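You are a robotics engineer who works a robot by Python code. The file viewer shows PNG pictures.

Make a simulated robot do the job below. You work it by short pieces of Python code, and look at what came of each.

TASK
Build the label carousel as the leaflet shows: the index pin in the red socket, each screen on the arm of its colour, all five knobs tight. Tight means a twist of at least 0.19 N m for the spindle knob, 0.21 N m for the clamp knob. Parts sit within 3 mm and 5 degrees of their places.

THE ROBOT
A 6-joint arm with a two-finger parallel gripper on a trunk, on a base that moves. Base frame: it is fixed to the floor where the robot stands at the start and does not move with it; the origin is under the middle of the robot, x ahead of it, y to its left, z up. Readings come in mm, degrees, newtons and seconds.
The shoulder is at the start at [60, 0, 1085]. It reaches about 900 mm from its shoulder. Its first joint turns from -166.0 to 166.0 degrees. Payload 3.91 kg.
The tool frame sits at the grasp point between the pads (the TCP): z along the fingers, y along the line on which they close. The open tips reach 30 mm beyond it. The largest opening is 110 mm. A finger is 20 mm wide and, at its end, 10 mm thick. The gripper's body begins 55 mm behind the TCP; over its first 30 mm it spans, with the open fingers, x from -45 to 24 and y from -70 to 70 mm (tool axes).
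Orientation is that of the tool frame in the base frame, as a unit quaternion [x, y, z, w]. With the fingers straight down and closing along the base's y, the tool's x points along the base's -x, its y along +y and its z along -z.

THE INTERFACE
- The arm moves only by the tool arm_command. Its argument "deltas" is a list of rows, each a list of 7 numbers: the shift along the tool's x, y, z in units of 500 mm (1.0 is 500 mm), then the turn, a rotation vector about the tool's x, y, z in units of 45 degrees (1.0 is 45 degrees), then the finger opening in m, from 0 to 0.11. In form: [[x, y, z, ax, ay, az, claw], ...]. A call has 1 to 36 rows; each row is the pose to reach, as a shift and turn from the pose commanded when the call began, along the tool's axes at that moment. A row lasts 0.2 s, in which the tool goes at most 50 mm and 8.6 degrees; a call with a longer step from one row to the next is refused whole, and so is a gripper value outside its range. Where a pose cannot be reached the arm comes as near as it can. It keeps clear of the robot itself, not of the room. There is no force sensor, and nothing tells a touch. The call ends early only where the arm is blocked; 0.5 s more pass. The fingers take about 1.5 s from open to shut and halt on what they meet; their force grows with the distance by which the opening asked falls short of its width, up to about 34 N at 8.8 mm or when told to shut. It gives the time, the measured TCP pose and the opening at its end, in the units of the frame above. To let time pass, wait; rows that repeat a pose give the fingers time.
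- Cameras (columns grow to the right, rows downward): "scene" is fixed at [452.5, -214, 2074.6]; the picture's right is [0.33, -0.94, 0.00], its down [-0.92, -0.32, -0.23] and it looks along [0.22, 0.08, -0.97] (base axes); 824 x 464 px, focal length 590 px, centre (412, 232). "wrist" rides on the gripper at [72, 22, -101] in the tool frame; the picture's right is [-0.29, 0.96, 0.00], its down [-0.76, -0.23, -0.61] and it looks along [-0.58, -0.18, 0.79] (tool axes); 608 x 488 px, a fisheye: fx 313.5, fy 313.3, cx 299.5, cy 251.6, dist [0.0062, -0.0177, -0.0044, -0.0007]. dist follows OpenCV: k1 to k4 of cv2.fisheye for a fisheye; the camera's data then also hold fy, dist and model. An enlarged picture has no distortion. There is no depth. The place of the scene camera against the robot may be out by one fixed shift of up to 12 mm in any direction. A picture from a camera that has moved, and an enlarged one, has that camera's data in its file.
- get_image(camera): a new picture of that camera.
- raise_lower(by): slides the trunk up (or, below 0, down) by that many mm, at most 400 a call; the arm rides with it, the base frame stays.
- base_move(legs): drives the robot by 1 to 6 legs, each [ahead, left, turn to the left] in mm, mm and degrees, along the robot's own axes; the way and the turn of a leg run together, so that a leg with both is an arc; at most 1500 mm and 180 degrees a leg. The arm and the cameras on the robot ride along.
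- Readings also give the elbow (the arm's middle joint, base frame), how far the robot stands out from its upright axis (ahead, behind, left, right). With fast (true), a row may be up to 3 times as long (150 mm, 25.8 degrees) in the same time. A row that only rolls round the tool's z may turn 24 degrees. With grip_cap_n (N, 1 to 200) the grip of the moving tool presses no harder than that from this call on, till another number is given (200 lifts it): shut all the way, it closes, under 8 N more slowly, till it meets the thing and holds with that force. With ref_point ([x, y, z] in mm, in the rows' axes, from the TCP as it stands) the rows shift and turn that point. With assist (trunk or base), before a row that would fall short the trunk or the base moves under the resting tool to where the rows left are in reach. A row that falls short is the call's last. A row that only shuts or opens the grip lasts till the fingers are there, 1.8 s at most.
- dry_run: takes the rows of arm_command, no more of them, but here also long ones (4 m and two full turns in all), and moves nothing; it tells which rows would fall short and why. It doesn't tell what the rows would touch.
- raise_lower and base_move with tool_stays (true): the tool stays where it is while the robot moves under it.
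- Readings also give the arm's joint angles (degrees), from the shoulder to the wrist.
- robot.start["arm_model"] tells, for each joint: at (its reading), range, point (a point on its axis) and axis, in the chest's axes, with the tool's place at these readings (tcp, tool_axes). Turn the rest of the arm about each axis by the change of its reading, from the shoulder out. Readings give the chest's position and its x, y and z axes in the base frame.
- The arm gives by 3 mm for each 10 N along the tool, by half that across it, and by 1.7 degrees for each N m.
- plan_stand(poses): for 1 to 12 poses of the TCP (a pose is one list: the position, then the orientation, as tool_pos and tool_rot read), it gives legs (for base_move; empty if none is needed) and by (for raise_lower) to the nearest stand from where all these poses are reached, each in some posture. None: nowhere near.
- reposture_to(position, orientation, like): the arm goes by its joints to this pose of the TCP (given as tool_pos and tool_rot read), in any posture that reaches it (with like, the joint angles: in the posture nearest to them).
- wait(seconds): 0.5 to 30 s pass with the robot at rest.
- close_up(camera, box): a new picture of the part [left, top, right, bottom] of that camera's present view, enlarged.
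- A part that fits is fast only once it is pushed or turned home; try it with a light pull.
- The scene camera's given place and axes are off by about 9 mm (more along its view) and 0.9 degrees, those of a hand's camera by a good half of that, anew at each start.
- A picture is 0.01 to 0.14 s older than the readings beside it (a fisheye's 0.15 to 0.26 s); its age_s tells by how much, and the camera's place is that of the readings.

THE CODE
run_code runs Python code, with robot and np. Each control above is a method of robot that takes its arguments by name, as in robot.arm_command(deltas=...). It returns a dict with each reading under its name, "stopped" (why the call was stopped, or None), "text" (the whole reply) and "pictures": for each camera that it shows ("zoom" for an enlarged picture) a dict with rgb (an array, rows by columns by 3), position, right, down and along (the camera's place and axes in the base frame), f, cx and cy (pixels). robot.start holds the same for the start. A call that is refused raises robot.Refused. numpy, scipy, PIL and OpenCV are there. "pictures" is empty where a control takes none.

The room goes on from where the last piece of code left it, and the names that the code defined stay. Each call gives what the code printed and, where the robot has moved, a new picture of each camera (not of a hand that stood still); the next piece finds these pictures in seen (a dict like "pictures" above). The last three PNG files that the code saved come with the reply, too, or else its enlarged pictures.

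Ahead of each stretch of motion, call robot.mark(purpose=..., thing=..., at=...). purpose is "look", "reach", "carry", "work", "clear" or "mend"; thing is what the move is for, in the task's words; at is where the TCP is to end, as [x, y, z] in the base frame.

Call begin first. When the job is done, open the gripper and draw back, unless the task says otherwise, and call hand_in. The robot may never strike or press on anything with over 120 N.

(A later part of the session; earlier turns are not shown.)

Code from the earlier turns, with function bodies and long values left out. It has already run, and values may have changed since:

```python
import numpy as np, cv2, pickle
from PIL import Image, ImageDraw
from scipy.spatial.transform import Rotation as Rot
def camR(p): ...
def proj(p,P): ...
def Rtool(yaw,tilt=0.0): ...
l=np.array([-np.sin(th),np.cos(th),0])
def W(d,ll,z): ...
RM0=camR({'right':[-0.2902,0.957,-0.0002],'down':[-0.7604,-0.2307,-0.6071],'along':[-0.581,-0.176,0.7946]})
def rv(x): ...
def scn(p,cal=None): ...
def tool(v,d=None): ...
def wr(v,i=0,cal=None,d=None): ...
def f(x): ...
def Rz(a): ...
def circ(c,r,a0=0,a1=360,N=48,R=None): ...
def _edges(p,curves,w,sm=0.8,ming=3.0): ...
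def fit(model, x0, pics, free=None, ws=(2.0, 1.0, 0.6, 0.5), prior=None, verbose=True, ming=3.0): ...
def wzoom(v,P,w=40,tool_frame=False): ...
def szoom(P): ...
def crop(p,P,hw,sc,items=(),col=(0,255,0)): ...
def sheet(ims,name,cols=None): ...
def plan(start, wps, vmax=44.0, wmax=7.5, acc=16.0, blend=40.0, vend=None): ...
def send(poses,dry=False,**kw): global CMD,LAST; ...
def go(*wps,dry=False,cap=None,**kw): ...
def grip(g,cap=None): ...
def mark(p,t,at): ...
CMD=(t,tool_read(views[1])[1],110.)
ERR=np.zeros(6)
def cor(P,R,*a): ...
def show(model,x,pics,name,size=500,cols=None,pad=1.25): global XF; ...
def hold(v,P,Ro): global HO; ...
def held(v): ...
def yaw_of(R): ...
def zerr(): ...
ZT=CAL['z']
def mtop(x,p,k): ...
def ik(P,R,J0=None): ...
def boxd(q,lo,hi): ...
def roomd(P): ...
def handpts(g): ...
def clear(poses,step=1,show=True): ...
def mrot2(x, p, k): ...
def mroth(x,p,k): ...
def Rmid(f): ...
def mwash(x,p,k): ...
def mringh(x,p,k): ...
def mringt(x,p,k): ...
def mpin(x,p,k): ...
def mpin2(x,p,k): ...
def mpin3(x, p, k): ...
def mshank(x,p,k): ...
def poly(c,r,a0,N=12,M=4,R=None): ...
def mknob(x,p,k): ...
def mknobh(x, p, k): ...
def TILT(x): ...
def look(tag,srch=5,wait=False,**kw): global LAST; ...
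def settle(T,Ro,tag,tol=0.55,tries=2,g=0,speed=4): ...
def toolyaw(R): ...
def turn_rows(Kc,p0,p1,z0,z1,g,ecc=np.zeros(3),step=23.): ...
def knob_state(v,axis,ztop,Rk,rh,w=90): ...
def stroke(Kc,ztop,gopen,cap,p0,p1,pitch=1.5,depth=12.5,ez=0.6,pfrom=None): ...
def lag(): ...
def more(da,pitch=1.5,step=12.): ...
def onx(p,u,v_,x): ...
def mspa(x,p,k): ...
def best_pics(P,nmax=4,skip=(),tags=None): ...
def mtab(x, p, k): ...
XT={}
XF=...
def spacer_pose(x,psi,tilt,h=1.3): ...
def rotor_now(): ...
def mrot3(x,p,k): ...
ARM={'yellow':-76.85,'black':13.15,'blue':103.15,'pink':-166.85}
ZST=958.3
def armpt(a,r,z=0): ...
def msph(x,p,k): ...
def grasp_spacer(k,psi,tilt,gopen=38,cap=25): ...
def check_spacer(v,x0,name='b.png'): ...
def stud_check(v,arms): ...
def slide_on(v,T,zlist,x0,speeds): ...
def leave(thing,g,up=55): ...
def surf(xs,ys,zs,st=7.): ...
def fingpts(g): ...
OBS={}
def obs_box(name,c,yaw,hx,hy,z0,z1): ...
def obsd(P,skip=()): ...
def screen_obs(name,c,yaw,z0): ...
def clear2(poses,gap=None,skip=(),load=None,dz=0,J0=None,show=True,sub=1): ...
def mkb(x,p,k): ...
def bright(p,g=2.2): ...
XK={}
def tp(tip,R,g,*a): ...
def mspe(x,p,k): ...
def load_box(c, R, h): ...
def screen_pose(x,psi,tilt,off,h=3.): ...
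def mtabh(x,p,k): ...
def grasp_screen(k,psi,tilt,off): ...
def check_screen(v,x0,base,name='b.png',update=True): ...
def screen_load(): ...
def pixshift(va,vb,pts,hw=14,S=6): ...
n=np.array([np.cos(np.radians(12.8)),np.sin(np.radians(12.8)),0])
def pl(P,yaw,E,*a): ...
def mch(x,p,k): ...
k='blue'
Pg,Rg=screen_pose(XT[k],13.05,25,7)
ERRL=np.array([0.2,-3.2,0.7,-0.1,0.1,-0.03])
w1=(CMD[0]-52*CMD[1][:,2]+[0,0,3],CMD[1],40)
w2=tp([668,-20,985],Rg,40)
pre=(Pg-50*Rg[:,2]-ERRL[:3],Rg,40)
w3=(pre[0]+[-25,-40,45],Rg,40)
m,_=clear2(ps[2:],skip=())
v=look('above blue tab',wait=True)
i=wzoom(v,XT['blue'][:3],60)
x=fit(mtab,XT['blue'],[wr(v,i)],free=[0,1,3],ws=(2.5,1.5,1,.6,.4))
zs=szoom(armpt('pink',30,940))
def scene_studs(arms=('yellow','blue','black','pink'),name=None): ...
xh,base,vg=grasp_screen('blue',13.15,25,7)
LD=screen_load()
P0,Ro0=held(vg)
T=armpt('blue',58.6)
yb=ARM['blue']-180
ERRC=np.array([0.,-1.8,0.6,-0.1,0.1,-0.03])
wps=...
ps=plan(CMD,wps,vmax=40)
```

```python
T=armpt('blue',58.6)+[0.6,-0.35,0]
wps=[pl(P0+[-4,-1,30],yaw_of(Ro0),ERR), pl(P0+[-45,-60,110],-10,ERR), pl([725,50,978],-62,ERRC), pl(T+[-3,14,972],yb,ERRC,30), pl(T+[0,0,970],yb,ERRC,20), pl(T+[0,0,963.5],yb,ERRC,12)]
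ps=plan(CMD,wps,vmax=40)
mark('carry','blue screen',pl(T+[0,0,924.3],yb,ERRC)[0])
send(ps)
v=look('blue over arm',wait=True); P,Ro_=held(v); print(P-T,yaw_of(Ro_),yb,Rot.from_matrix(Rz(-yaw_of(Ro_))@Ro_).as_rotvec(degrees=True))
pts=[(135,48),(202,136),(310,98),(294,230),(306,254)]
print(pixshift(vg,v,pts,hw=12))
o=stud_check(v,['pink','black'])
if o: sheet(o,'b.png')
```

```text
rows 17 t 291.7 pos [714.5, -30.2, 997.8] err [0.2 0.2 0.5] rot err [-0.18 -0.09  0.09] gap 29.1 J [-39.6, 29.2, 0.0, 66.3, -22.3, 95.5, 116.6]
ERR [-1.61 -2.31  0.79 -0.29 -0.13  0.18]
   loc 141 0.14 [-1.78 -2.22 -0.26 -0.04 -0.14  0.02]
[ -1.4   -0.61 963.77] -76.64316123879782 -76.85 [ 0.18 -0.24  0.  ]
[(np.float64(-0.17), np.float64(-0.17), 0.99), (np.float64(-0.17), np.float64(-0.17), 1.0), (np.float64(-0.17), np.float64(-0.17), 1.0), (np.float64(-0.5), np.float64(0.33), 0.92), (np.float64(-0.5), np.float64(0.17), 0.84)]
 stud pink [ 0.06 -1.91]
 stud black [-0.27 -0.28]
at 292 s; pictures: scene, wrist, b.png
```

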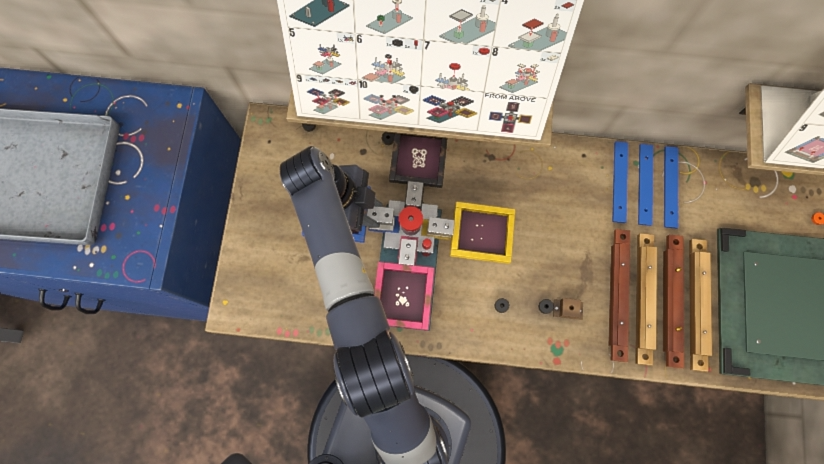

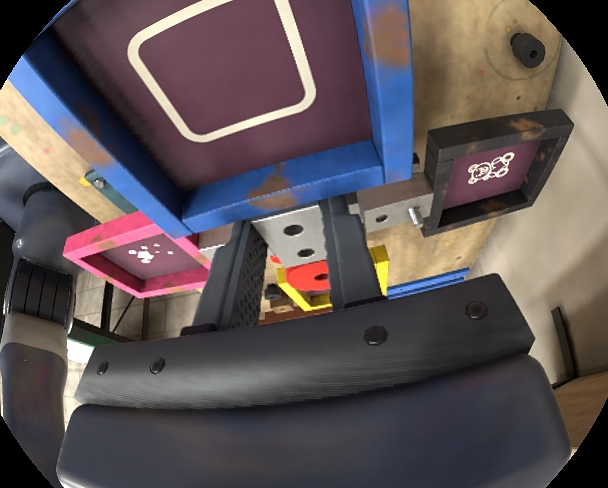

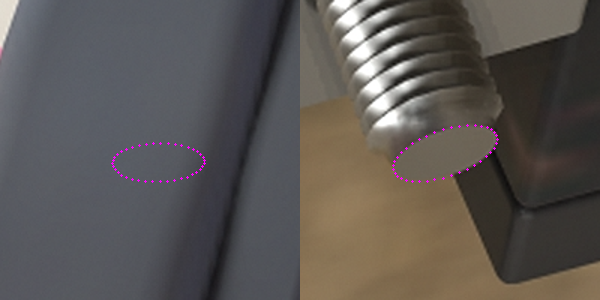

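```python
top=P+[0,0,19.6]; zs=szoom(top); p=scn(zs)
y=fit(mtabh,[*top,yaw_of(Ro_),*xh[4:8]],[p],free=[0,1,3],ws=(1.5,1,.6,.4)); print(y[:2]-T[:2]); show(mtabh,y,[p],'a.png',400,pad=1.8)
t,R=tool(v); zs2=szoom(t-150*R[:,2]); p2=scn(zs2)
def circ3(c,R,r,N=60): a=np.linspace(0,2*np.pi,N); return c+r*(np.cos(a)[:,None]*R[:,0]+np.sin(a)[:,None]*R[:,1])
I=Image.fromarray(zs2['rgb']).resize((1648,928),Image.BICUBIC); d=ImageDraw.Draw(I)
for zz,col in((128,(255,0,255)),(160,(0,255,0)),(200,(255,255,0))):
    for q in proj(p2,circ3(t-zz*R[:,2],R,40))*2+0.5: d.ellipse([q[0]-1.5,q[1]-1.5,q[0]+1.5,q[1]+1.5],fill=col)
for xs,ys in(((-26,28),(-60,60)),((-45,-24),(-35,35))):
  for zz in(-128,-55):
    C=np.array([[xs[0],ys[0],zz],[xs[1],ys[0],zz],[xs[1],ys[1],zz],[xs[0],ys[1],zz],[xs[0],ys[0],zz]]); q=proj(p2,t+C@R.T)*2+0.5; d.line([tuple(a_) for a_ in q],fill=(0,255,255),width=1)
I.save('b.png')
```

```text
fit [718.16 -51.43 983.37 -76.42  11.89   4.36  14.72  23.85] med 0.082 n 63 sd [0.12 0.06 0.43]
[-0.91 -0.45]
at 292 s; pictures: a.png, b.png
```

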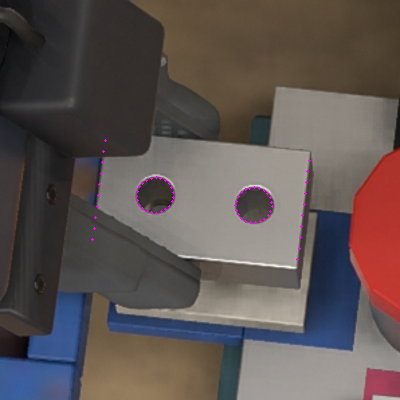

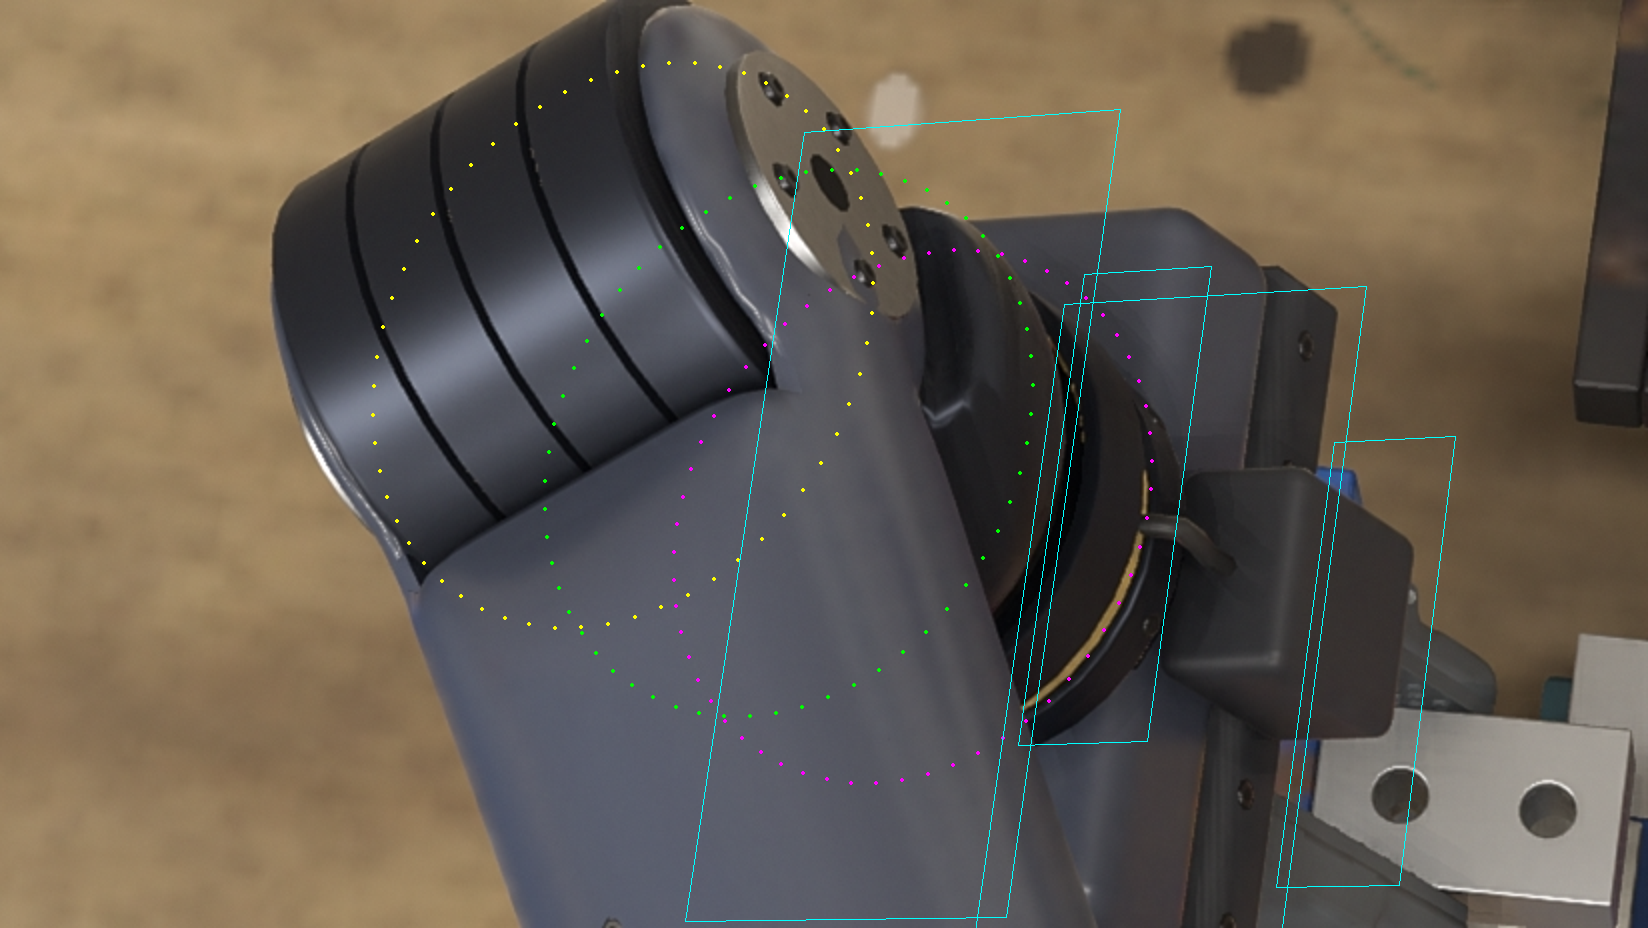

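```python
ok=slide_on(v,T+[-0.25,-0.1,0],[ZST-5,938,924.3],None,[3,5,7]); print(ok)
v2=look('blue down',wait=True); P,Ro_=held(v2); print(P-T,yaw_of(Ro_))
print(pixshift(vg,v2,pts[:3],hw=12))
i=wzoom(v2,P+[0,0,19.6],60); Image.fromarray(v2['pics'][i]['rgb']).save('a.png')
Image.fromarray(szoom(armpt('blue',20,945))['rgb']).save('b.png')
```

```text
rows 5 t 293.5 pos [716.6, -30.9, 987.4] err [ 1.2 -1.   0.5] rot err [-0.11 -0.    0.07] gap 29.1 J [-39.5, 29.8, 0.0, 67.4, -22.2, 93.9, 117.1]
rows 4 t 294.5 pos [716.1, -29.6, 978.1] err [0.7 0.3 6.5] rot err [-0.25 -0.32  0.23] gap 29.1 J [-39.6, 30.3, 0.0, 68.4, -22.4, 92.5, 117.8]
held up at 938
False
ERR [-1.22 -1.68  6.23 -0.49 -0.35  0.21]
   loc 145 0.13 [-1.78 -1.57 -0.02 -0.12 -0.01  0.06]
[  0.28   0.41 943.52] -76.60815605453391
[(np.float64(-0.17), np.float64(-0.17), 0.99), (np.float64(-0.17), np.float64(-0.17), 1.0), (np.float64(-0.17), np.float64(-0.17), 1.0)]
at 295 s; pictures: scene, wrist, a.png, b.png
```

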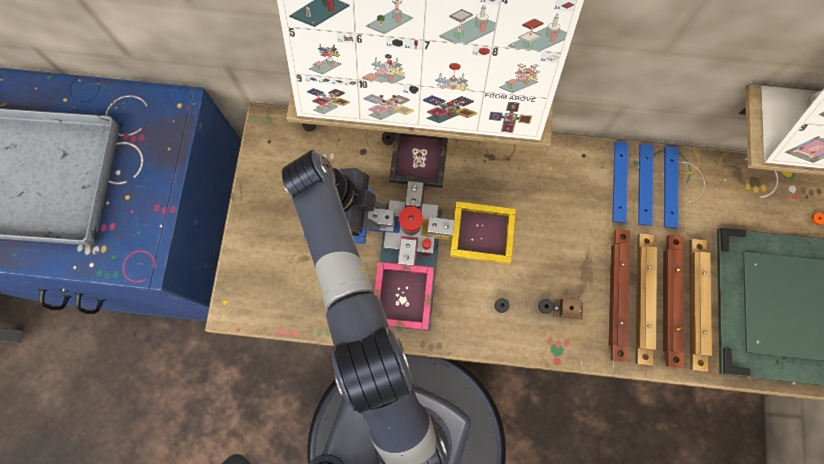

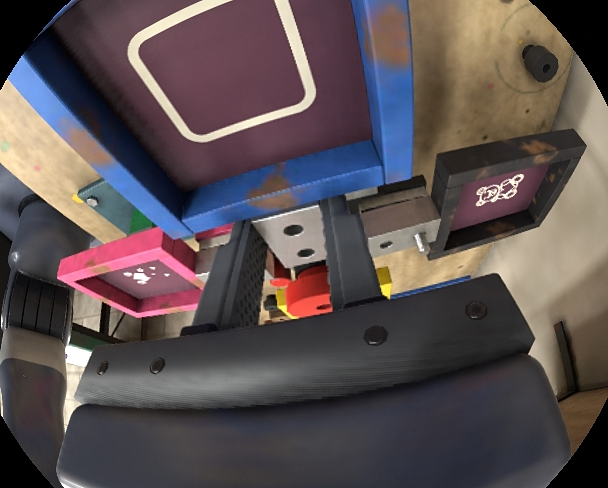

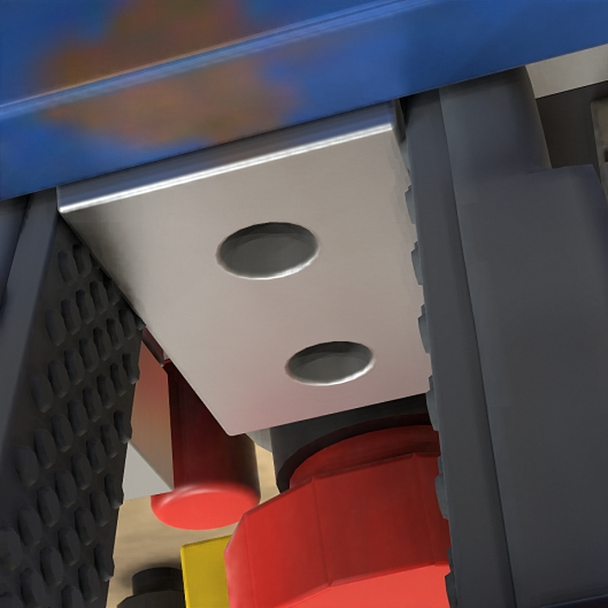

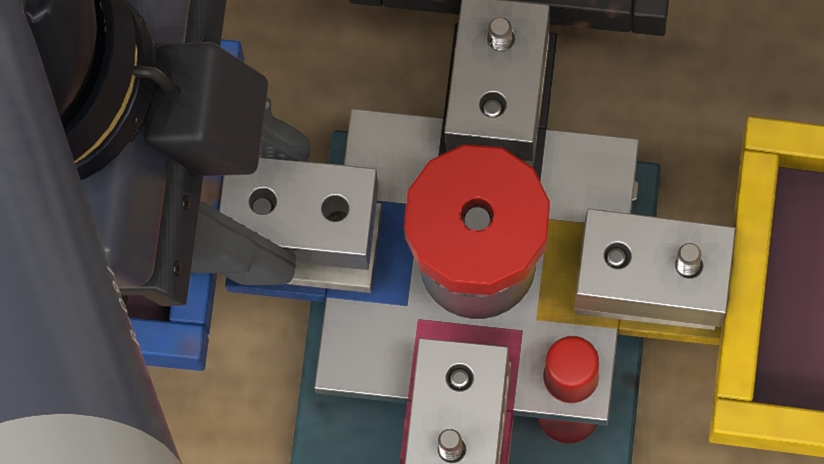

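```python
top=P+[0,0,19.6]; zs=szoom(armpt('blue',30,955)); p=scn(zs)
y=fit(mtabh,[*top,yaw_of(Ro_),*xh[4:8]],[p],free=[0,1,3],ws=(1.5,1,.6,.4)); print(y[:2]-armpt('blue',58.6)[:2]); 
ho=y[:3]+Rz(y[3])@[-11.89,0,0]; hi=y[:3]+Rz(y[3])@[11.89,0,0]
print('outer hole',ho[:2]-armpt('blue',70.5)[:2],'inner hole',hi[:2]-armpt('blue',46.7)[:2])
ST=scene_studs(('yellow','black','pink'))
for a in ['yellow','black','pink']:
    S=armpt(a,46.7,943); q=fit(mtop,[*(S+[0.3,-0.2,0]),2.8],[p],free=[0,1],ws=(.6,.4,.3),verbose=False,ming=2); print('  pin',a,q[:2]-S[:2])
its=mtabh(y,p,0)+[circ(armpt('blue',70.5,ZST),2.95,N=20),circ(armpt('blue',46.7,943),2.95,N=20)]
crop(p,top,90,6,its,(255,0,255))[0].save('a.png')
crop(p,top,90,6)[0].save('b.png')
```

```text
fit [719.66 -50.52 963.12 -76.37  11.89   4.36  14.72  23.85] med 0.076 n 63 sd [0.09 0.05 0.38]
[1.2  0.12]
outer hole [1.1  0.09] inner hole [1.29 0.15]
yellow [0.16 0.32] 0.51
black [ 0.25 -0.13] 0.33
pink [0.28 0.94] 0.63
  pin yellow [0.15 0.07]
  pin black [ 0.37 -0.21]
  pin pink [0.13 0.48]
at 295 s; pictures: a.png, b.png
```

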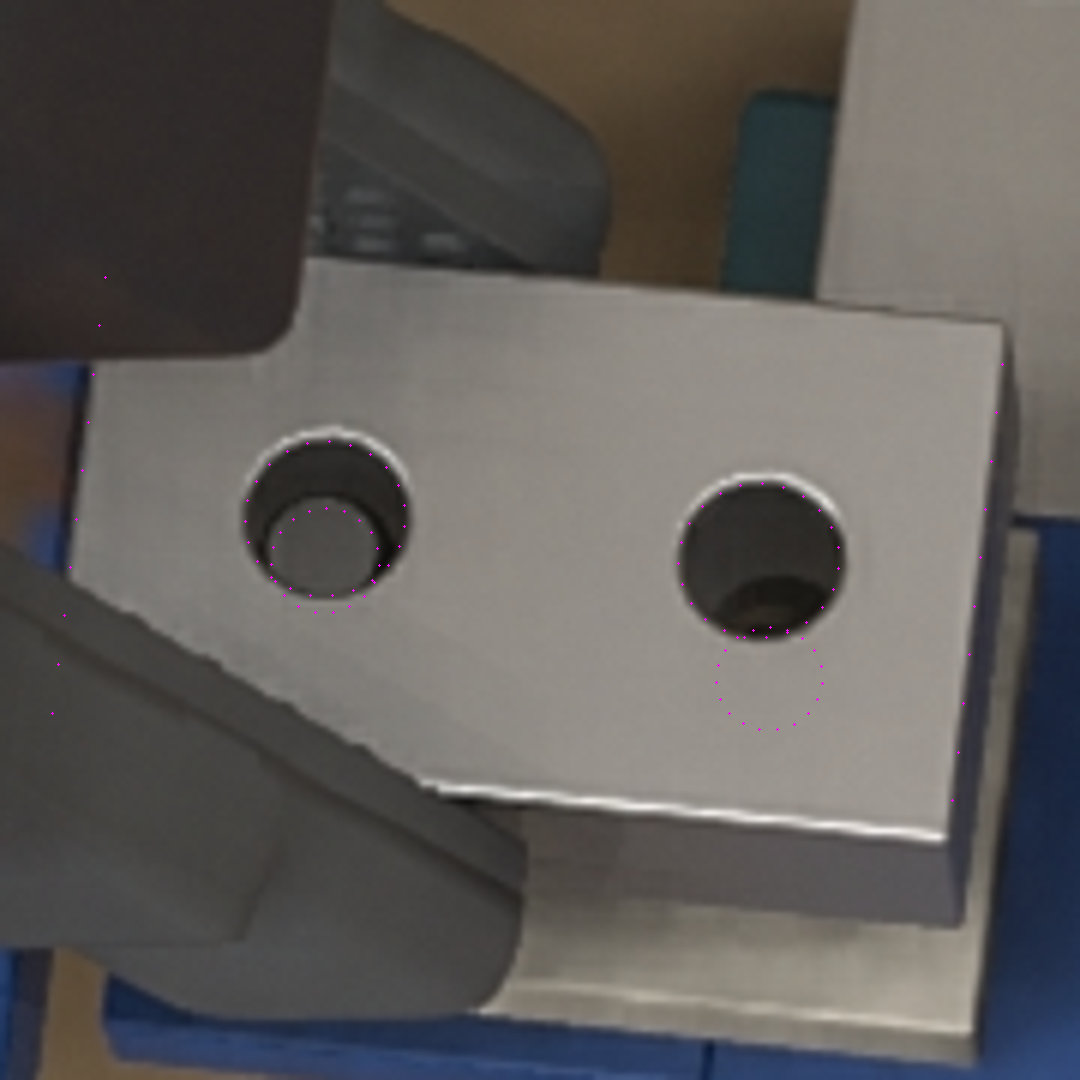

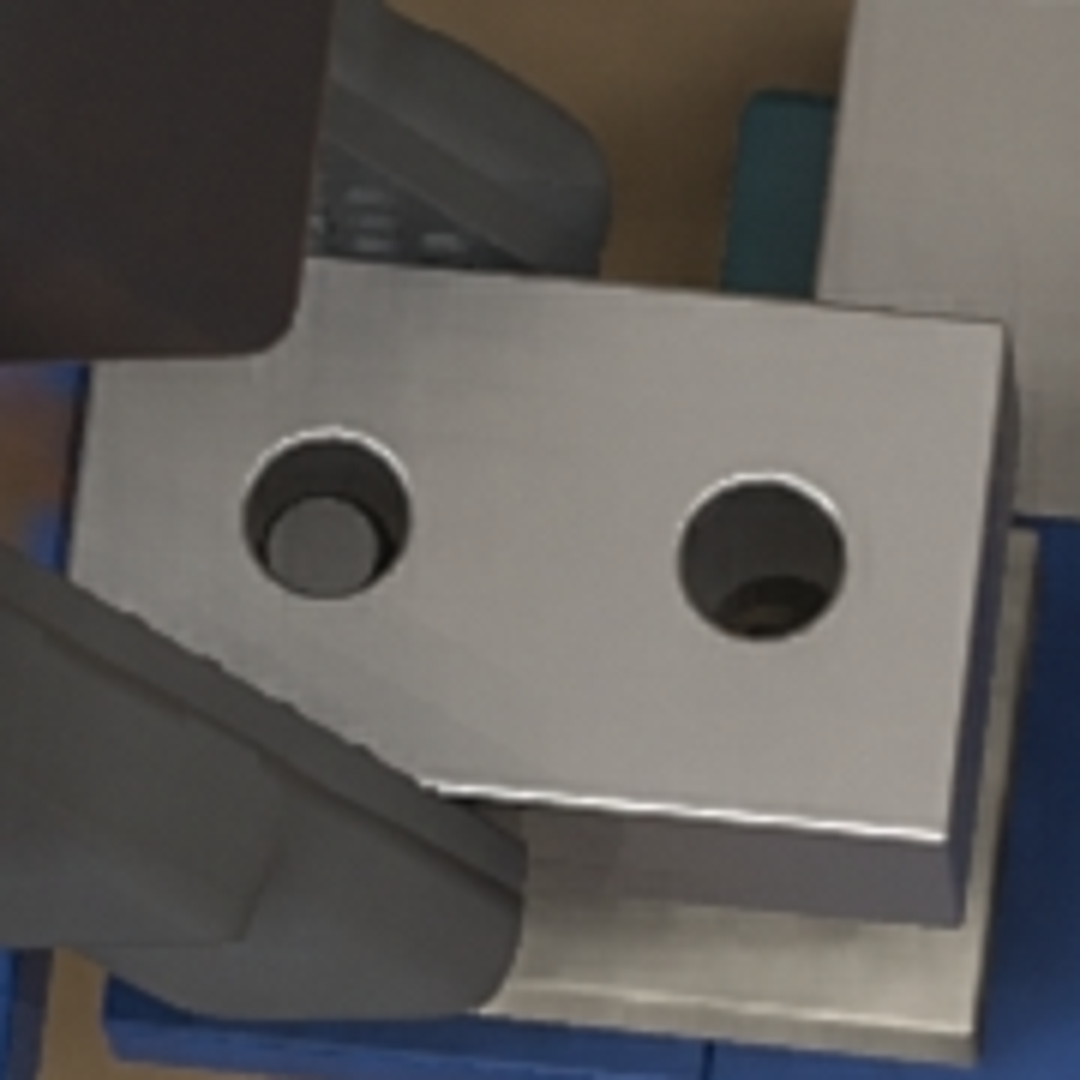

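```python
mark('mend','blue screen',CMD[0]-[0,0,13.7])
stud=armpt('blue',70.5); Rq=Rz(-0.8); c=CMD[0].copy(); c[:2]=(stud+Rq@(CMD[0]-stud))[:2]+[-0.6,0.2]; Rn=Rq@CMD[1]
z0=CMD[0][2]
go((np.r_[CMD[0][:2],z0+5.5],CMD[1],0,6),(np.r_[c[:2],z0+6.8],Rn,0,2),(np.r_[c[:2],z0+6.0],Rn,0,1),(np.r_[c[:2],z0+1],Rn,0,2.5),blend=1)
print(zerr())
if zerr()<2.0:
    mark('carry','blue screen',np.r_[c[:2],z0-13.7])
    go((np.r_[c[:2],z0-13.7],Rn,0,7),blend=1)
v2=look('blue down',wait=True); P,Ro_=held(v2); print(P-T,yaw_of(Ro_))
Image.fromarray(szoom(armpt('blue',20,945))['rgb']).save('b.png')
```

```text
rows 6 t 296.6 pos [715.2, -30.7, 972.9] err [ 0.2 -1.1  0.3] rot err [-0.24 -0.05 -0.04] gap 29.1 J [-39.5, 30.6, 0.0, 68.7, -22.0, 92.5, 118.7]
0.33459303174663546
rows 3 t 297.5 pos [717.0, -29.5, 958.9] err [2.  0.1 1. ] rot err [-0.18 -0.1   0.07] gap 29.1 J [-39.5, 31.2, 0.0, 70.2, -22.0, 90.4, 119.5]
ERR [-0.81 -2.22  1.5  -0.32 -0.1   0.06]
   loc 125 0.13 [-2.27 -1.81  0.2  -0.19 -0.12 -0.09]
[ -0.24   0.11 925.01] -77.55627543189165
at 298 s; pictures: scene, wrist, b.png
```

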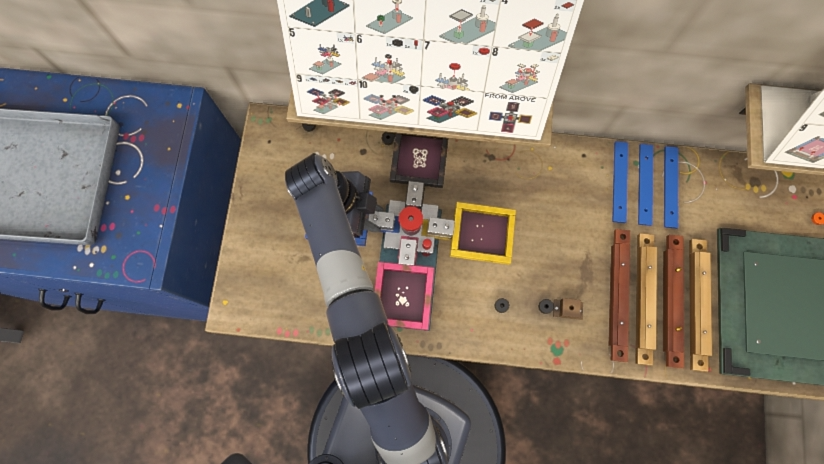

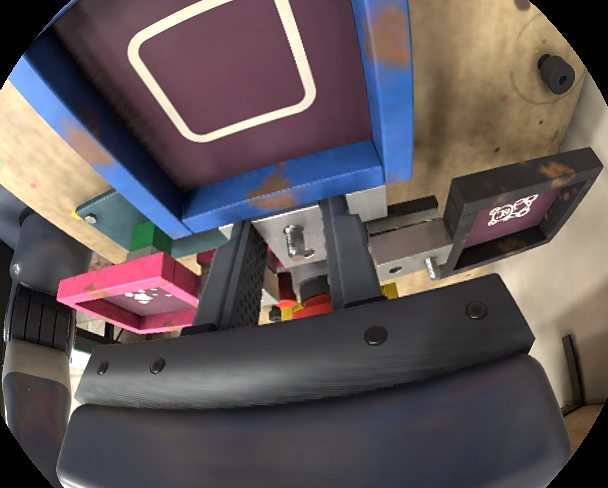

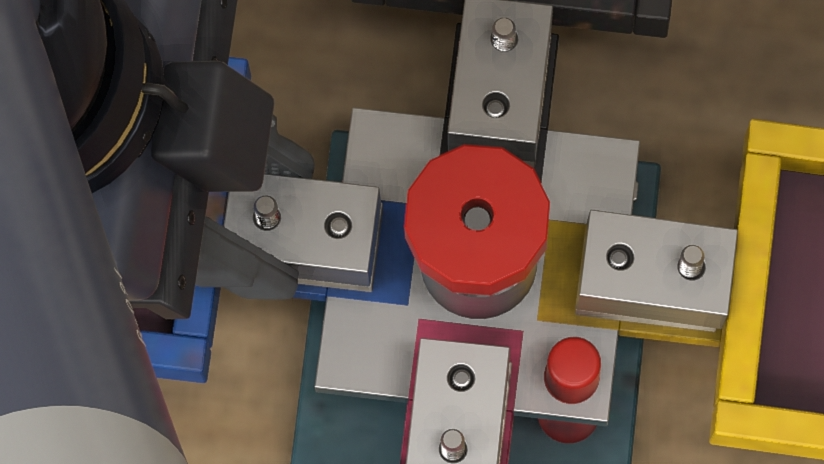

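```python
screen_obs('blue',armpt('blue',58.6),ARM['blue']+180,924.3)
z1=robot.close_up(camera='scene',box=[300,62,438,140])['pictures']['zoom']; z2=robot.close_up(camera='scene',box=[410,66,548,144])['pictures']['zoom']
sheet([Image.fromarray(z1['rgb']),Image.fromarray(z2['rgb'])],'a.png',1)
def knob_pose(c,psi,tilt,s=8.,zc=None):
    R=Rtool(psi,tilt); h=np.array([c[0],c[1],(c[2] if zc is None else zc)-6.0]); return h+s*R[:,2]-30*R[:,2],R
import io, contextlib
for kk,psis,tls in (('A',(31.3,1.3,-28.7),(20,25,30,35)),('B',(6.5,-23.5,-53.5),(35,40,45,50))):
    for ps_ in psis:
        for tl in tls:
            Pg,Rg=knob_pose(XK[kk],ps_,tl); print(kk,ps_,tl,end=' ')
            f=io.StringIO()
            with contextlib.redirect_stdout(f): m,J=clear2([(Pg,Rg,42),(Pg-45*Rg[:,2],Rg,42)],skip=('knob'+kk,))
            print(f.getvalue().split('\n')[0],J[0].round(0))
```

```text
A 31.3 20 {'fingers/room': (22.6, '', 0), 'body/room': (17.9, '', 0), 'camera': (22.1, 'blue frame', 0), 'wrist/room': (0.0, '', 0), 'neck/room': (-40.0, '', 1), 'forearm/room': (-44.0, '', 1)} [-39.  61.   0.  30.  -3.  69.   8.]
A 31.3 25 {'fingers/room': (22.3, '', 0), 'body/room': (25.2, '', 0), 'camera': (11.7, 'blue frame', 0), 'wrist/room': (0.0, '', 0), 'neck/room': (-35.6, '', 1), 'forearm/room': (-39.6, '', 1)} [-39.  57.   0.  39.  -4.  59.   9.]
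A 31.3 30 {'fingers/room': (22.1, '', 0), 'body': (26.9, 'blue frame', 0), 'camera': (6.7, 'blue frame', 0), 'wrist/room': (0.0, '', 1), 'neck/room': (-12.8, '', 1), 'forearm/room': (-16.8, '', 1)} [-39.  54.   0.  46.  -5.  50.  10.]
A 31.3 35 {'fingers/room': (22.0, '', 0), 'body': (13.7, 'blue frame', 0), 'camera': (-0.5, 'blue frame', 1), 'wrist/room': (0.0, '', 1), 'neck/room': (9.9, '', 1), 'forearm/room': (5.9, '', 1)} [-39.  52.   0.  52.  -7.  42.  12.]
A 1.3 20 {'fingers/room': (25.9, '', 0), 'body/room': (21.5, '', 0), 'wrist/room': (0.0, '', 0), 'neck/room': (-1.3, '', 1), 'forearm/room': (-16.9, '', 1)} [-42.  65.   0.  22. -13.  78.  42.]
A 1.3 25 {'fingers/room': (25.6, '', 0), 'body/room': (29.0, '', 0), 'wrist/room': (0.8, '', 0), 'neck/room': (4.1, '', 1), 'forearm/room': (-2.9, '', 1)} [-43.  62.   0.  30. -17.  70.  45.]
A 1.3 30 {'fingers/room': (25.4, '', 0), 'wrist/room': (15.9, '', 0), 'neck/room': (16.8, '', 1), 'forearm/room': (12.8, '', 1)} [-44.  59.   0.  36. -22.  63.  49.]
A 1.3 35 {'fingers/room': (25.3, '', 0)} [-45.  57.   0.  42. -28.  57.  55.]
A -28.7 20 {'ik': (-9.1, '', 1), 'fingers/room': (14.1, '', 0), 'body/room': (5.8, '', 0), 'wrist/room': (18.8, '', 1), 'forearm/room': (8.9, '', 1)} [-44.  81.   0. -10. -19. 101.  68.]
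A -28.7 25 {'ik': (-3.4, '', 1), 'fingers/room': (13.9, '', 0), 'body/room': (11.1, '', 0), 'forearm/room': (29.1, '', 1)} [-45.  79.   0.  -5. -24.  97.  69.]
A -28.7 30 {'fingers/room': (13.7, '', 0), 'body/room': (16.3, '', 0)} [-47.  74.   0.   7. -29.  91.  73.]
A -28.7 35 {'fingers/room': (13.6, '', 0), 'body/room': (21.5, '', 0)} [-48.  72.   0.  12. -34.  87.  76.]
B 6.5 35 {'fingers': (-9.5, 'black frame', 1), 'body': (-9.3, 'black frame', 0), 'camera': (-8.0, 'blue frame', 0), 'wrist/room': (10.7, '', 1), 'neck/room': (25.4, '', 1), 'neck': (11.6, 'black frame', 0), 'forearm/room': (23.0, '', 1)} [-28.  43.   0.  69. -21.  37.  35.]
B 6.5 40 {'fingers': (-9.3, 'black frame', 1), 'body': (-9.4, 'black frame', 0), 'camera': (-9.5, 'blue frame', 1), 'neck': (5.8, 'black frame', 0)} [-29.  41.   0.  73. -29.  31.  43.]
B 6.5 45 {'fingers': (-9.5, 'black frame', 1), 'body': (-9.0, 'black frame', 1), 'camera': (-9.4, 'blue frame', 1), 'neck': (0.1, 'black frame', 0)} [-30.  41.   0.  77. -41.  25.  55.]
B 6.5 50 {'fingers': (-8.7, 'black frame', 1), 'body': (-9.2, 'black frame', 0), 'camera': (-9.5, 'blue frame', 1), 'neck': (-4.8, 'black frame', 0)} [-30.  40.   0.  81. -58.  21.  73.]
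B -23.5 35 {'fingers/room': (27.0, '', 0), 'fingers': (4.2, 'black frame', 0), 'body': (-7.3, 'black frame', 0), 'camera': (8.1, 'blue frame', 1), 'wrist/room': (0.0, '', 1), 'neck/room': (1.4, '', 1), 'forearm/room': (-2.6, '', 1)} [-34.  49.   0.  57. -35.  58.  72.]
B -23.5 40 {'fingers/room': (27.0, '', 0), 'fingers': (7.7, 'black frame', 0), 'body': (-7.0, 'black frame', 0), 'camera': (-1.4, 'blue frame', 1), 'wrist/room': (4.6, '', 1), 'neck/room': (22.2, '', 1), 'forearm/room': (18.2, '', 1)} [-35.  49.   0.  60. -42.  56.  78.]
B -23.5 45 {'fingers/room': (27.1, '', 0), 'fingers': (11.6, 'black frame', 0), 'body': (-6.5, 'black frame', 0), 'camera': (-5.4, 'blue frame', 1), 'wrist/room': (28.2, '', 1), 'neck': (29.2, 'blue frame', 0)} [-36.  48.   0.  63. -49.  54.  85.]
B -23.5 50 {'fingers/room': (27.2, '', 0), 'fingers': (15.7, 'black frame', 0), 'body': (-8.3, 'blue frame', 1), 'camera': (-8.3, 'blue frame', 1), 'neck': (15.4, 'blue frame', 0)} [-38.  49.   0.  66. -57.  53.  92.]
B -53.5 35 {'fingers/room': (22.0, '', 0), 'fingers': (23.9, 'black frame', 0), 'body/room': (10.2, '', 0), 'body': (14.6, 'black frame', 0), 'wrist/room': (0.0, '', 1), 'neck/room': (-14.7, '', 1), 'forearm/room': (-22.4, '', 1)} [-36.  61.   0.  35. -35.  85.  93.]
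B -53.5 40 {'fingers/room': (22.0, '', 0), 'fingers': (27.7, 'black frame', 0), 'body/room': (12.9, '', 0), 'body': (20.7, 'black frame', 0), 'wrist/room': (0.0, '', 1), 'neck/room': (-0.1, '', 1), 'forearm/room': (-8.2, '', 1)} [-37.  61.   0.  36. -40.  84.  96.]
B -53.5 45 {'fingers/room': (22.0, '', 0), 'body/room': (15.5, '', 0), 'body': (26.1, 'black frame', 0), 'camera': (21.3, 'knobA', 0), 'wrist/room': (3.1, '', 1), 'neck/room': (19.1, '', 1), 'forearm/room': (7.9, '', 1)} [-38.  62.   0.  37. -45.  85.  98.]
B -53.5 50 {'fingers/room': (22.1, '', 0), 'body/room': (18.0, '', 0), 'camera': (13.4, 'knobA', 0), 'wrist/room': (26.8, '', 1), 'forearm/room': (27.1, '', 1)} [-40.  63.   0.  38. -50.  85. 101.]
at 298 s; pictures: a.png
```

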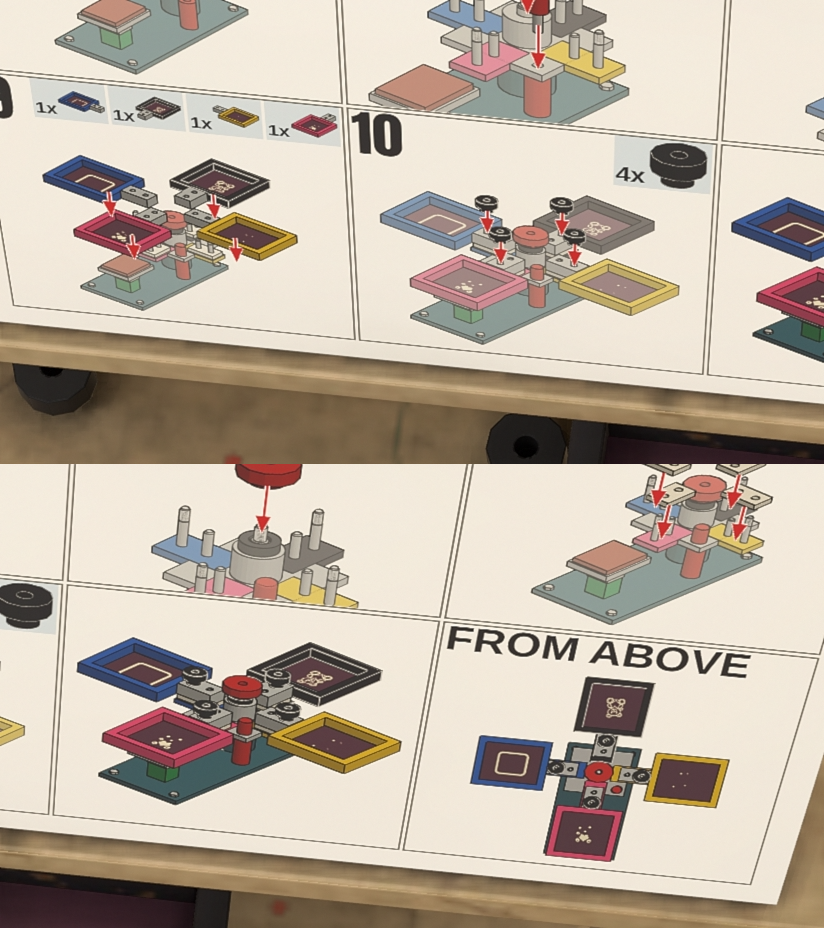

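```python
kk='A'; psiA=XK['A'][3]+15-30; TA=36
Pg,Rg=knob_pose(XK[kk],psiA,TA); print(Pg,psiA,(Pg+30*Rg[:,2])[2]-10*np.sin(np.radians(TA))-ZT)
ERRL=np.array([0.3,-3.3,0.8,-0.1,0.15,-0.1])
w1=(CMD[0]-50*CMD[1][:,2],CMD[1],42)
w2=tp([735,90,985],Rtool(-35,32),42)
pre=(Pg-40*Rg[:,2]-ERRL[:3],Rg,42)
w3=(pre[0]+[-45,-2,45],Rtool(-6,TA),42)
ps=plan((CMD[0],CMD[1],42),[w1,w2,w3,pre],vmax=42); print(len(ps))
clear2(ps[2:]); clear2([(Pg,Rg,42)],skip=('knobA',))
def cone_rows(C,p0,p1,z0,z1,t0,t1,g,s=8.,step=8.0):
    # C: point on the knob axis; z: height of the head's middle
    N=max(int(np.ceil(np.hypot(p1-p0,t1-t0)/step))+1,3); w=np.r_[0.5,np.ones(N-2),0.5]; f=np.cumsum(w)/w.sum(); out=[]
    for a in f:
        R=Rtool(p0+(p1-p0)*a,t0+(t1-t0)*a); out.append((np.r_[C[:2],z0+(z1-z0)*a]+(s-30)*R[:,2],R,g))
    return out
Sb=armpt('black',70.5)
for tl in (36,25,20):
    print(tl); clear2(cone_rows(Sb,88,-62,966,960,tl,tl,42),skip=('stud black','black tab','pin black'),J0=[-10,25,0,70,10,70,-70])
```

```text
[874.11 184.41 884.63] 1.2981494350667084 3.3749489201901497
15
{'fingers': (18.7, 'knobA', 12)}
  Jmin [-53.  32.   0.  45. -33.  59.  56.] Jmax [-44.  53.   0.  62. -23.  97. 115.] step [2. 3. 0. 3. 2. 6. 7.]
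{'fingers/room': (25.3, '', 0)}
  Jmin [-45.  57.   0.  43. -29.  56.  56.] Jmax [-45.  57.   0.  43. -29.  56.  56.] step 
36
{'fingers': (3.3, 'hub', 16), 'body/room': (13.7, '', 0), 'body': (27.1, 'hub', 16), 'wrist/room': (27.6, '', 19), 'neck/room': (29.1, '', 19)}
  Jmin [-34.  14.   0.  67. -37.  37. -89.] Jmax [ -4.  34.   0.  93.  37.  85. 101.] step [ 3.  3.  0.  4. 10.  6. 17.]
25
{'fingers': (5.2, 'black frame', 19), 'body/room': (2.2, '', 0), 'wrist/room': (28.4, '', 19), 'neck/room': (19.3, '', 19)}
  Jmin [-30.  19.   0.  65. -25.  53. -80.] Jmax [-8. 32.  0. 84. 25. 84. 95.] step [ 2.  2.  0.  3.  5.  4. 12.]
20
{'fingers': (5.8, 'black frame', 19), 'body/room': (0.0, '', 0), 'wrist/room': (27.0, '', 19), 'neck/room': (15.4, '', 19)}
  Jmin [-28.  21.   0.  64. -20.  60. -77.] Jmax [-10.  32.   0.  79.  20.  84.  92.] step [ 1.  2.  0.  2.  4.  3. 11.]
at 298 s; pictures: none, as the robot has not moved
```

```python
BODY=np.vstack([surf((-26,28),(-60,60),(-90,-55)),surf((-26,28),(-55,55),(-113,-90)),surf((-46,-24),(-24,24),(-116,-62)),surf((26,80),(5,35),(-140,-112))])
mark('clear','blue screen',w1[0]); grip(42)
mark('reach','black knob',Pg)
send(ps)
v=look('before knob A',wait=True); i=wzoom(v,XK['A'][:3]-[0,0,8],45); pw=bright(wr(v,i))
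print(XK['A'])
x=fit(mkb,XK['A'],[pw],free=[0,1,3],ws=(2,1,.6,.4),ming=1.5); show(mkb,x,[pw],'a.png',600,pad=1.6); print(x-XK['A'])
ST=scene_studs(name='b.png')
```

```text
rows 1 t 298.6 pos [716.3, -29.8, 958.3] err [ 1.3 -0.2  0.4] rot err [-0.25 -0.01  0.12] gap 42.2 J [-39.5, 31.3, 0.0, 70.3, -22.1, 90.4, 119.6]
rows 15 t 302.2 pos [853.4, 186.0, 916.9] err [ 3.1 -1.2  0.7] rot err [ 0.04  0.11 -0.32] gap 42.2 J [-46.9, 52.7, 0.0, 45.1, -29.5, 59.0, 56.4]
ERR [-0.54 -3.96  1.08  0.01  0.09 -0.32]
   loc 182 0.13 [-2.56 -2.92  0.13 -0.04  0.05 -0.01]
[887.03 184.7  872.83  16.3   14.84   4.26]
fit [886.62 184.76 872.83  15.48  14.84   4.26] med 0.046 n 52 sd [0.1  0.07 2.19]
[-0.41  0.06  0.   -0.81  0.    0.  ]
yellow [-0.12 -0.74] 0.45
blue [ 1.16 -0.4 ] 0.44
black [ 0.46 -1.33] 0.56
pink [0.54 0.18] 0.58
at 303 s; pictures: scene, wrist, a.png, b.png
```

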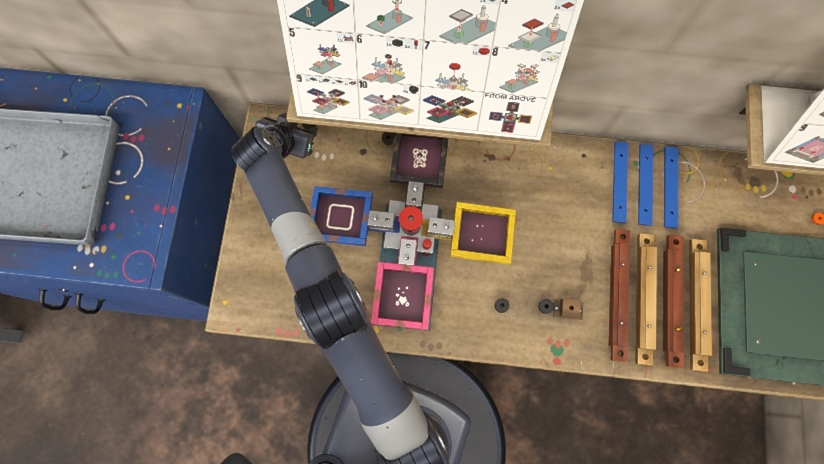

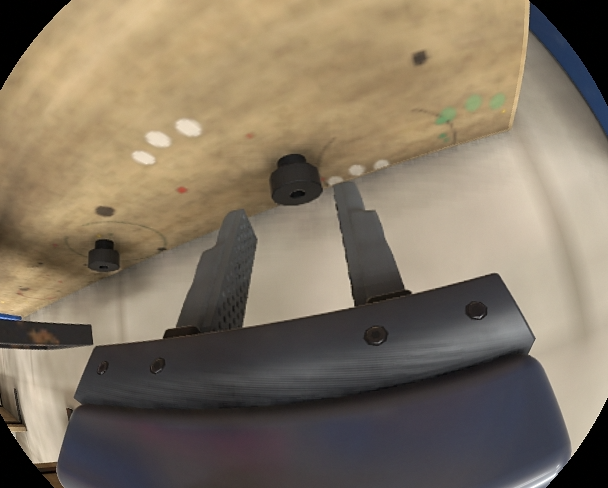

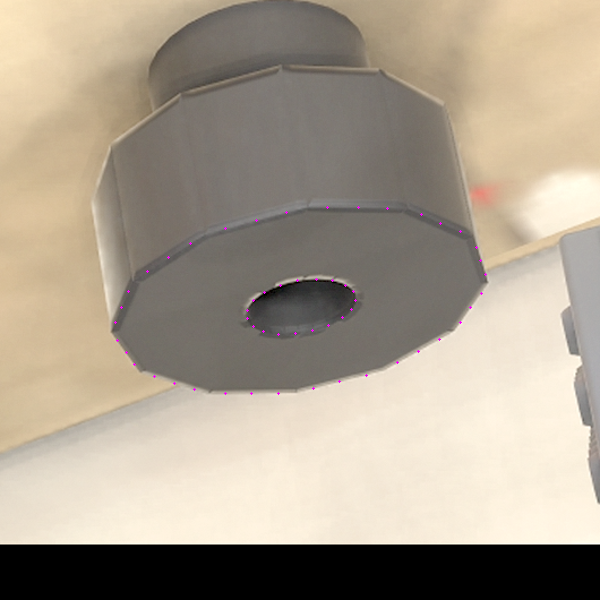

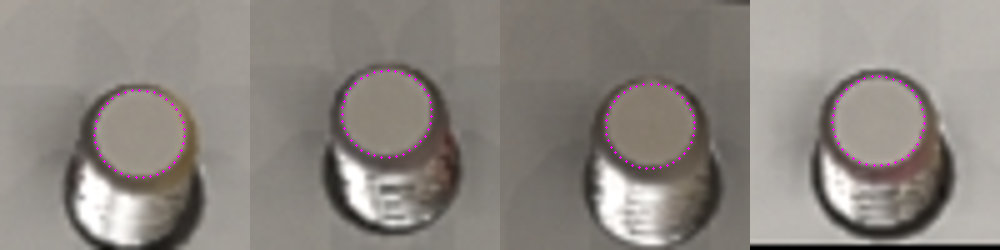

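```python
XK['A'][:2]=[886.8,184.75]
def mkh(x,p,k):
    # held black knob: x = top centre, vertex phase, R, hole r, tilt about the closing axis
    yd=camR(p).T@RM0@[0,1,0] if p['position'][2]<1900 else YD
    Rt=rv(yd*x[6]) if len(x)>6 else np.eye(3)
    c=x[:3]; cs=poly(c,x[4],x[3],M=4,R=Rt); c0=poly(np.zeros(3),XF[4],XF[3]); view=(p['position']-XF[:3]); view[2]=0; view/=np.linalg.norm(view)
    keep=[q for q,q0 in zip(cs,c0) if abs(q0.mean(0)@yd)<0.75*XF[4] and (q0.mean(0)@view<0 or p['position'][2]>1900 or NEARTOP)]
    if p['position'][2]<1900:
        lo=poly(c-KH*Rt[:,2],x[4],x[3],M=4,R=Rt); keep+=[q for q,q0 in zip(lo,c0) if abs(q0.mean(0)@yd)<0.75*XF[4] and q0.mean(0)@view>0.4*XF[4]]
    return keep+[circ(c,x[5],N=24,R=Rt)]
KH=12.5; NEARTOP=False
def grasp_knob(kk,psi,tilt,cap=20,gopen=42,s=8.):
    Pg,Rg=knob_pose(XK[kk],psi,tilt,s)
    go(cor(Pg-12*Rg[:,2],Rg,gopen),cor(Pg,Rg,gopen,8)); grip(0,cap=cap)
    v=look('knob gripped '+kk); i=wzoom(v,XK[kk][:3]-[0,0,8],55); pw=bright(wr(v,i))
    x0=XK[kk].copy(); x0[3]=toolyaw(tool(v)[1])+15
    x=fit(mkb,x0,[pw],free=[0,1],ws=(1.5,1,.6,.4),ming=1.5); show(mkb,x,[pw],'a.png',600,pad=1.8)
    hold(v,x[:3],np.eye(3)); return x,v,i
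xk,vg,ig=grasp_knob('A',psiA-0.3,TA)
```

```text
rows 4 t 304.0 pos [874.8, 187.3, 883.0] err [ 0.4 -1.2 -0.6] rot err [-0.06  0.21 -0.05] gap 42.2 J [-45.4, 57.6, 0.0, 41.9, -29.4, 56.9, 55.8]
rows 1 t 304.9 pos [874.6, 187.7, 883.0] err [ 0.2 -0.8 -0.6] rot err [ 0.02 -0.01  0.09] gap 27.8 J [-45.4, 57.5, 0.0, 42.0, -29.6, 56.7, 56.0]
ERR [-1.22 -3.94  0.61 -0.06 -0.17 -0.1 ]
   loc 126 0.15 [-2.32 -3.09 -0.2   0.09 -0.17 -0.04]
fit [886.49 185.07 872.83  15.9   14.84   4.26] med 0.09 n 52 sd [0.16 0.1 ]
held at [-4.02  0.3  17.01]
at 305 s; pictures: scene, wrist, a.png
```

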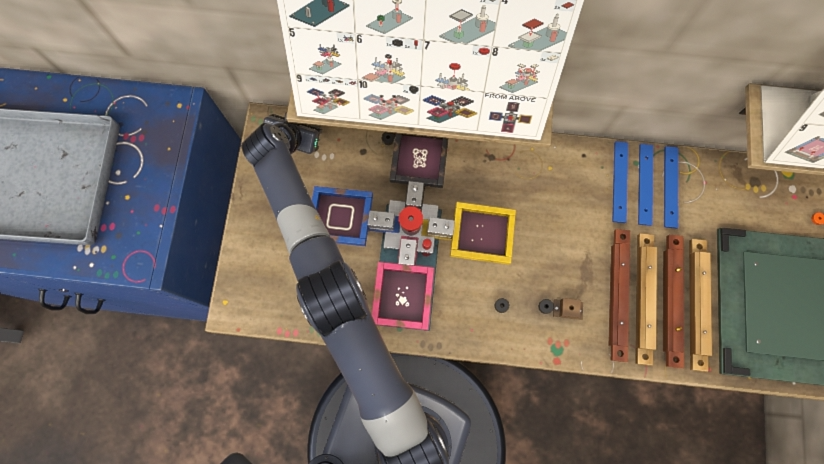

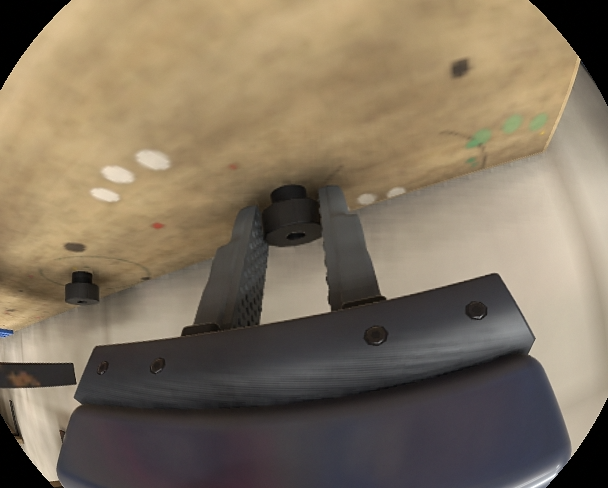

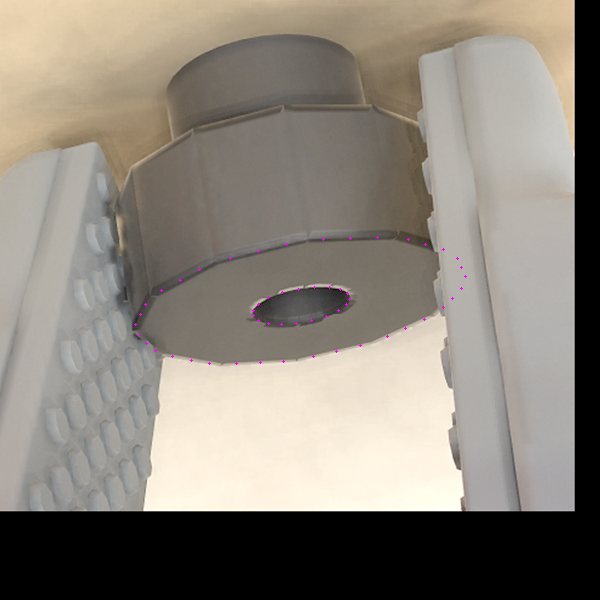

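```python
OBS.pop('knobA')
LD=HO[0]+surf((-15,15),(-15,15),(-21.8,0),5)@HO[1].T
P0,Ro0=held(vg); psi0=toolyaw(tool(vg)[1])
def pk(P,psi,E,*a): return pl(P,psi-psi0,E,*a)
S=ST['black'].copy(); print(S)
ERRC=np.array([-0.3,-1.0,0.6,-0.1,0.05,-0.03])
wps=[pk(P0+[-5,-1,18],psi0,ERR), pk(W(800,-30,985),10,ERR), pk(W(760,-120,1012),45,ERRC), pk(np.r_[S[:2],1004]+25*l,85,ERRC,30), pk(np.r_[S[:2],998],88,ERRC,16), pk(np.r_[S[:2],984.5],88,ERRC,10)]
ps=plan(CMD,wps,vmax=40); print(len(ps))
clear2(ps[:-3],gap=29,load=LD); clear2(ps[-3:],gap=29,load=LD,J0=[-4,25,0,80,35,70,-85]);
```

```text
[800.91 -92.99 958.3 ]
20
{'fingers/room': (28.4, '', 0), 'fingers': (25.1, 'hub', 16), 'body/room': (4.9, '', 16), 'load/room': (27.7, '', 0), 'load': (22.3, 'stud black', 16), 'neck/room': (27.1, '', 16)}
  Jmin [-48.  18.   0.  42. -30.  44. -85.] Jmax [-6. 56.  0. 81. 37. 77. 56.] step [ 4.  6.  0.  7. 10.  5. 17.]
{'fingers': (12.3, 'stud black', 2), 'body/room': (3.0, '', 0), 'load': (3.6, 'stud black', 2), 'neck/room': (23.0, '', 1)}
  Jmin [ -4.  28.   0.  70.  37.  79. -92.] Jmax [ -3.  29.   0.  71.  37.  80. -89.] step [1. 1. 0. 1. 0. 1. 2.]
at 305 s; pictures: none, as the robot has not moved
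```

```python
for pe in (75,68,60):
    wps=[pk(P0+[-5,-1,18],psi0,ERR), pk(W(800,-30,985),8,ERR), pk(W(755,-130,1008),35,ERRC), pk(np.r_[S[:2],1000]+25*l-5*n,pe-3,ERRC,30), pk(np.r_[S[:2],995],pe,ERRC,16), pk(np.r_[S[:2],984.5],pe,ERRC,10)]
    ps=plan(CMD,wps,vmax=40); print(pe,len(ps))
    clear2(ps[:-3],gap=29,load=LD); clear2(ps[-3:],gap=29,load=LD,J0=[-4,25,0,80,35,70,-85]);
```

```text
75 18
{'fingers/room': (28.4, '', 0), 'fingers': (22.9, 'hub', 14), 'body/room': (24.2, '', 14), 'load/room': (27.8, '', 0), 'load': (19.2, 'stud black', 14)}
  Jmin [-49.  16.   0.  42. -30.  43. -73.] Jmax [-8. 56.  0. 85. 35. 66. 56.] step [ 5.  6.  0.  8. 10.  6. 17.]
{'fingers': (11.9, 'stud black', 2), 'body/room': (19.5, '', 1), 'load': (3.6, 'stud black', 2)}
  Jmin [ -6.  23.   0.  77.  36.  69. -82.] Jmax [ -4.  24.   0.  78.  37.  70. -78.] step [2. 1. 0. 1. 0. 2. 3.]
68 17
{'fingers/room': (28.3, '', 0), 'fingers': (23.9, 'stud black', 13), 'load/room': (27.7, '', 0), 'load': (19.0, 'stud black', 13)}
  Jmin [-49.  15.   0.  42. -30.  43. -67.] Jmax [-9. 56.  0. 85. 34. 61. 56.] step [ 5.  6.  0.  8. 10.  6. 17.]
{'fingers': (11.5, 'stud black', 2), 'body/room': (28.2, '', 0), 'load': (3.6, 'stud black', 2)}
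  Jmin [ -7.  20.   0.  80.  35.  63. -75.] Jmax [ -5.  22.   0.  81.  36.  65. -71.] step [2. 1. 0. 1. 1. 1. 3.]
60 16
{'fingers/room': (28.2, '', 0), 'fingers': (22.6, 'stud black', 12), 'load/room': (27.6, '', 0), 'load': (18.7, 'stud black', 12)}
  Jmin [-49.  15.   0.  42. -30.  43. -58.] Jmax [-11.  56.   0.  86.  31.  57.  56.] step [ 6.  6.  0.  8. 10.  5. 16.]
{'fingers': (11.1, 'stud black', 2), 'load': (3.6, 'stud black', 2)}
  Jmin [ -8.  18.   0.  83.  33.  58. -67.] Jmax [ -6.  20.   0.  84.  34.  59. -63.] step [2. 1. 0. 1. 1. 1. 3.]
at 305 s; pictures: none, as the robot has not moved
```

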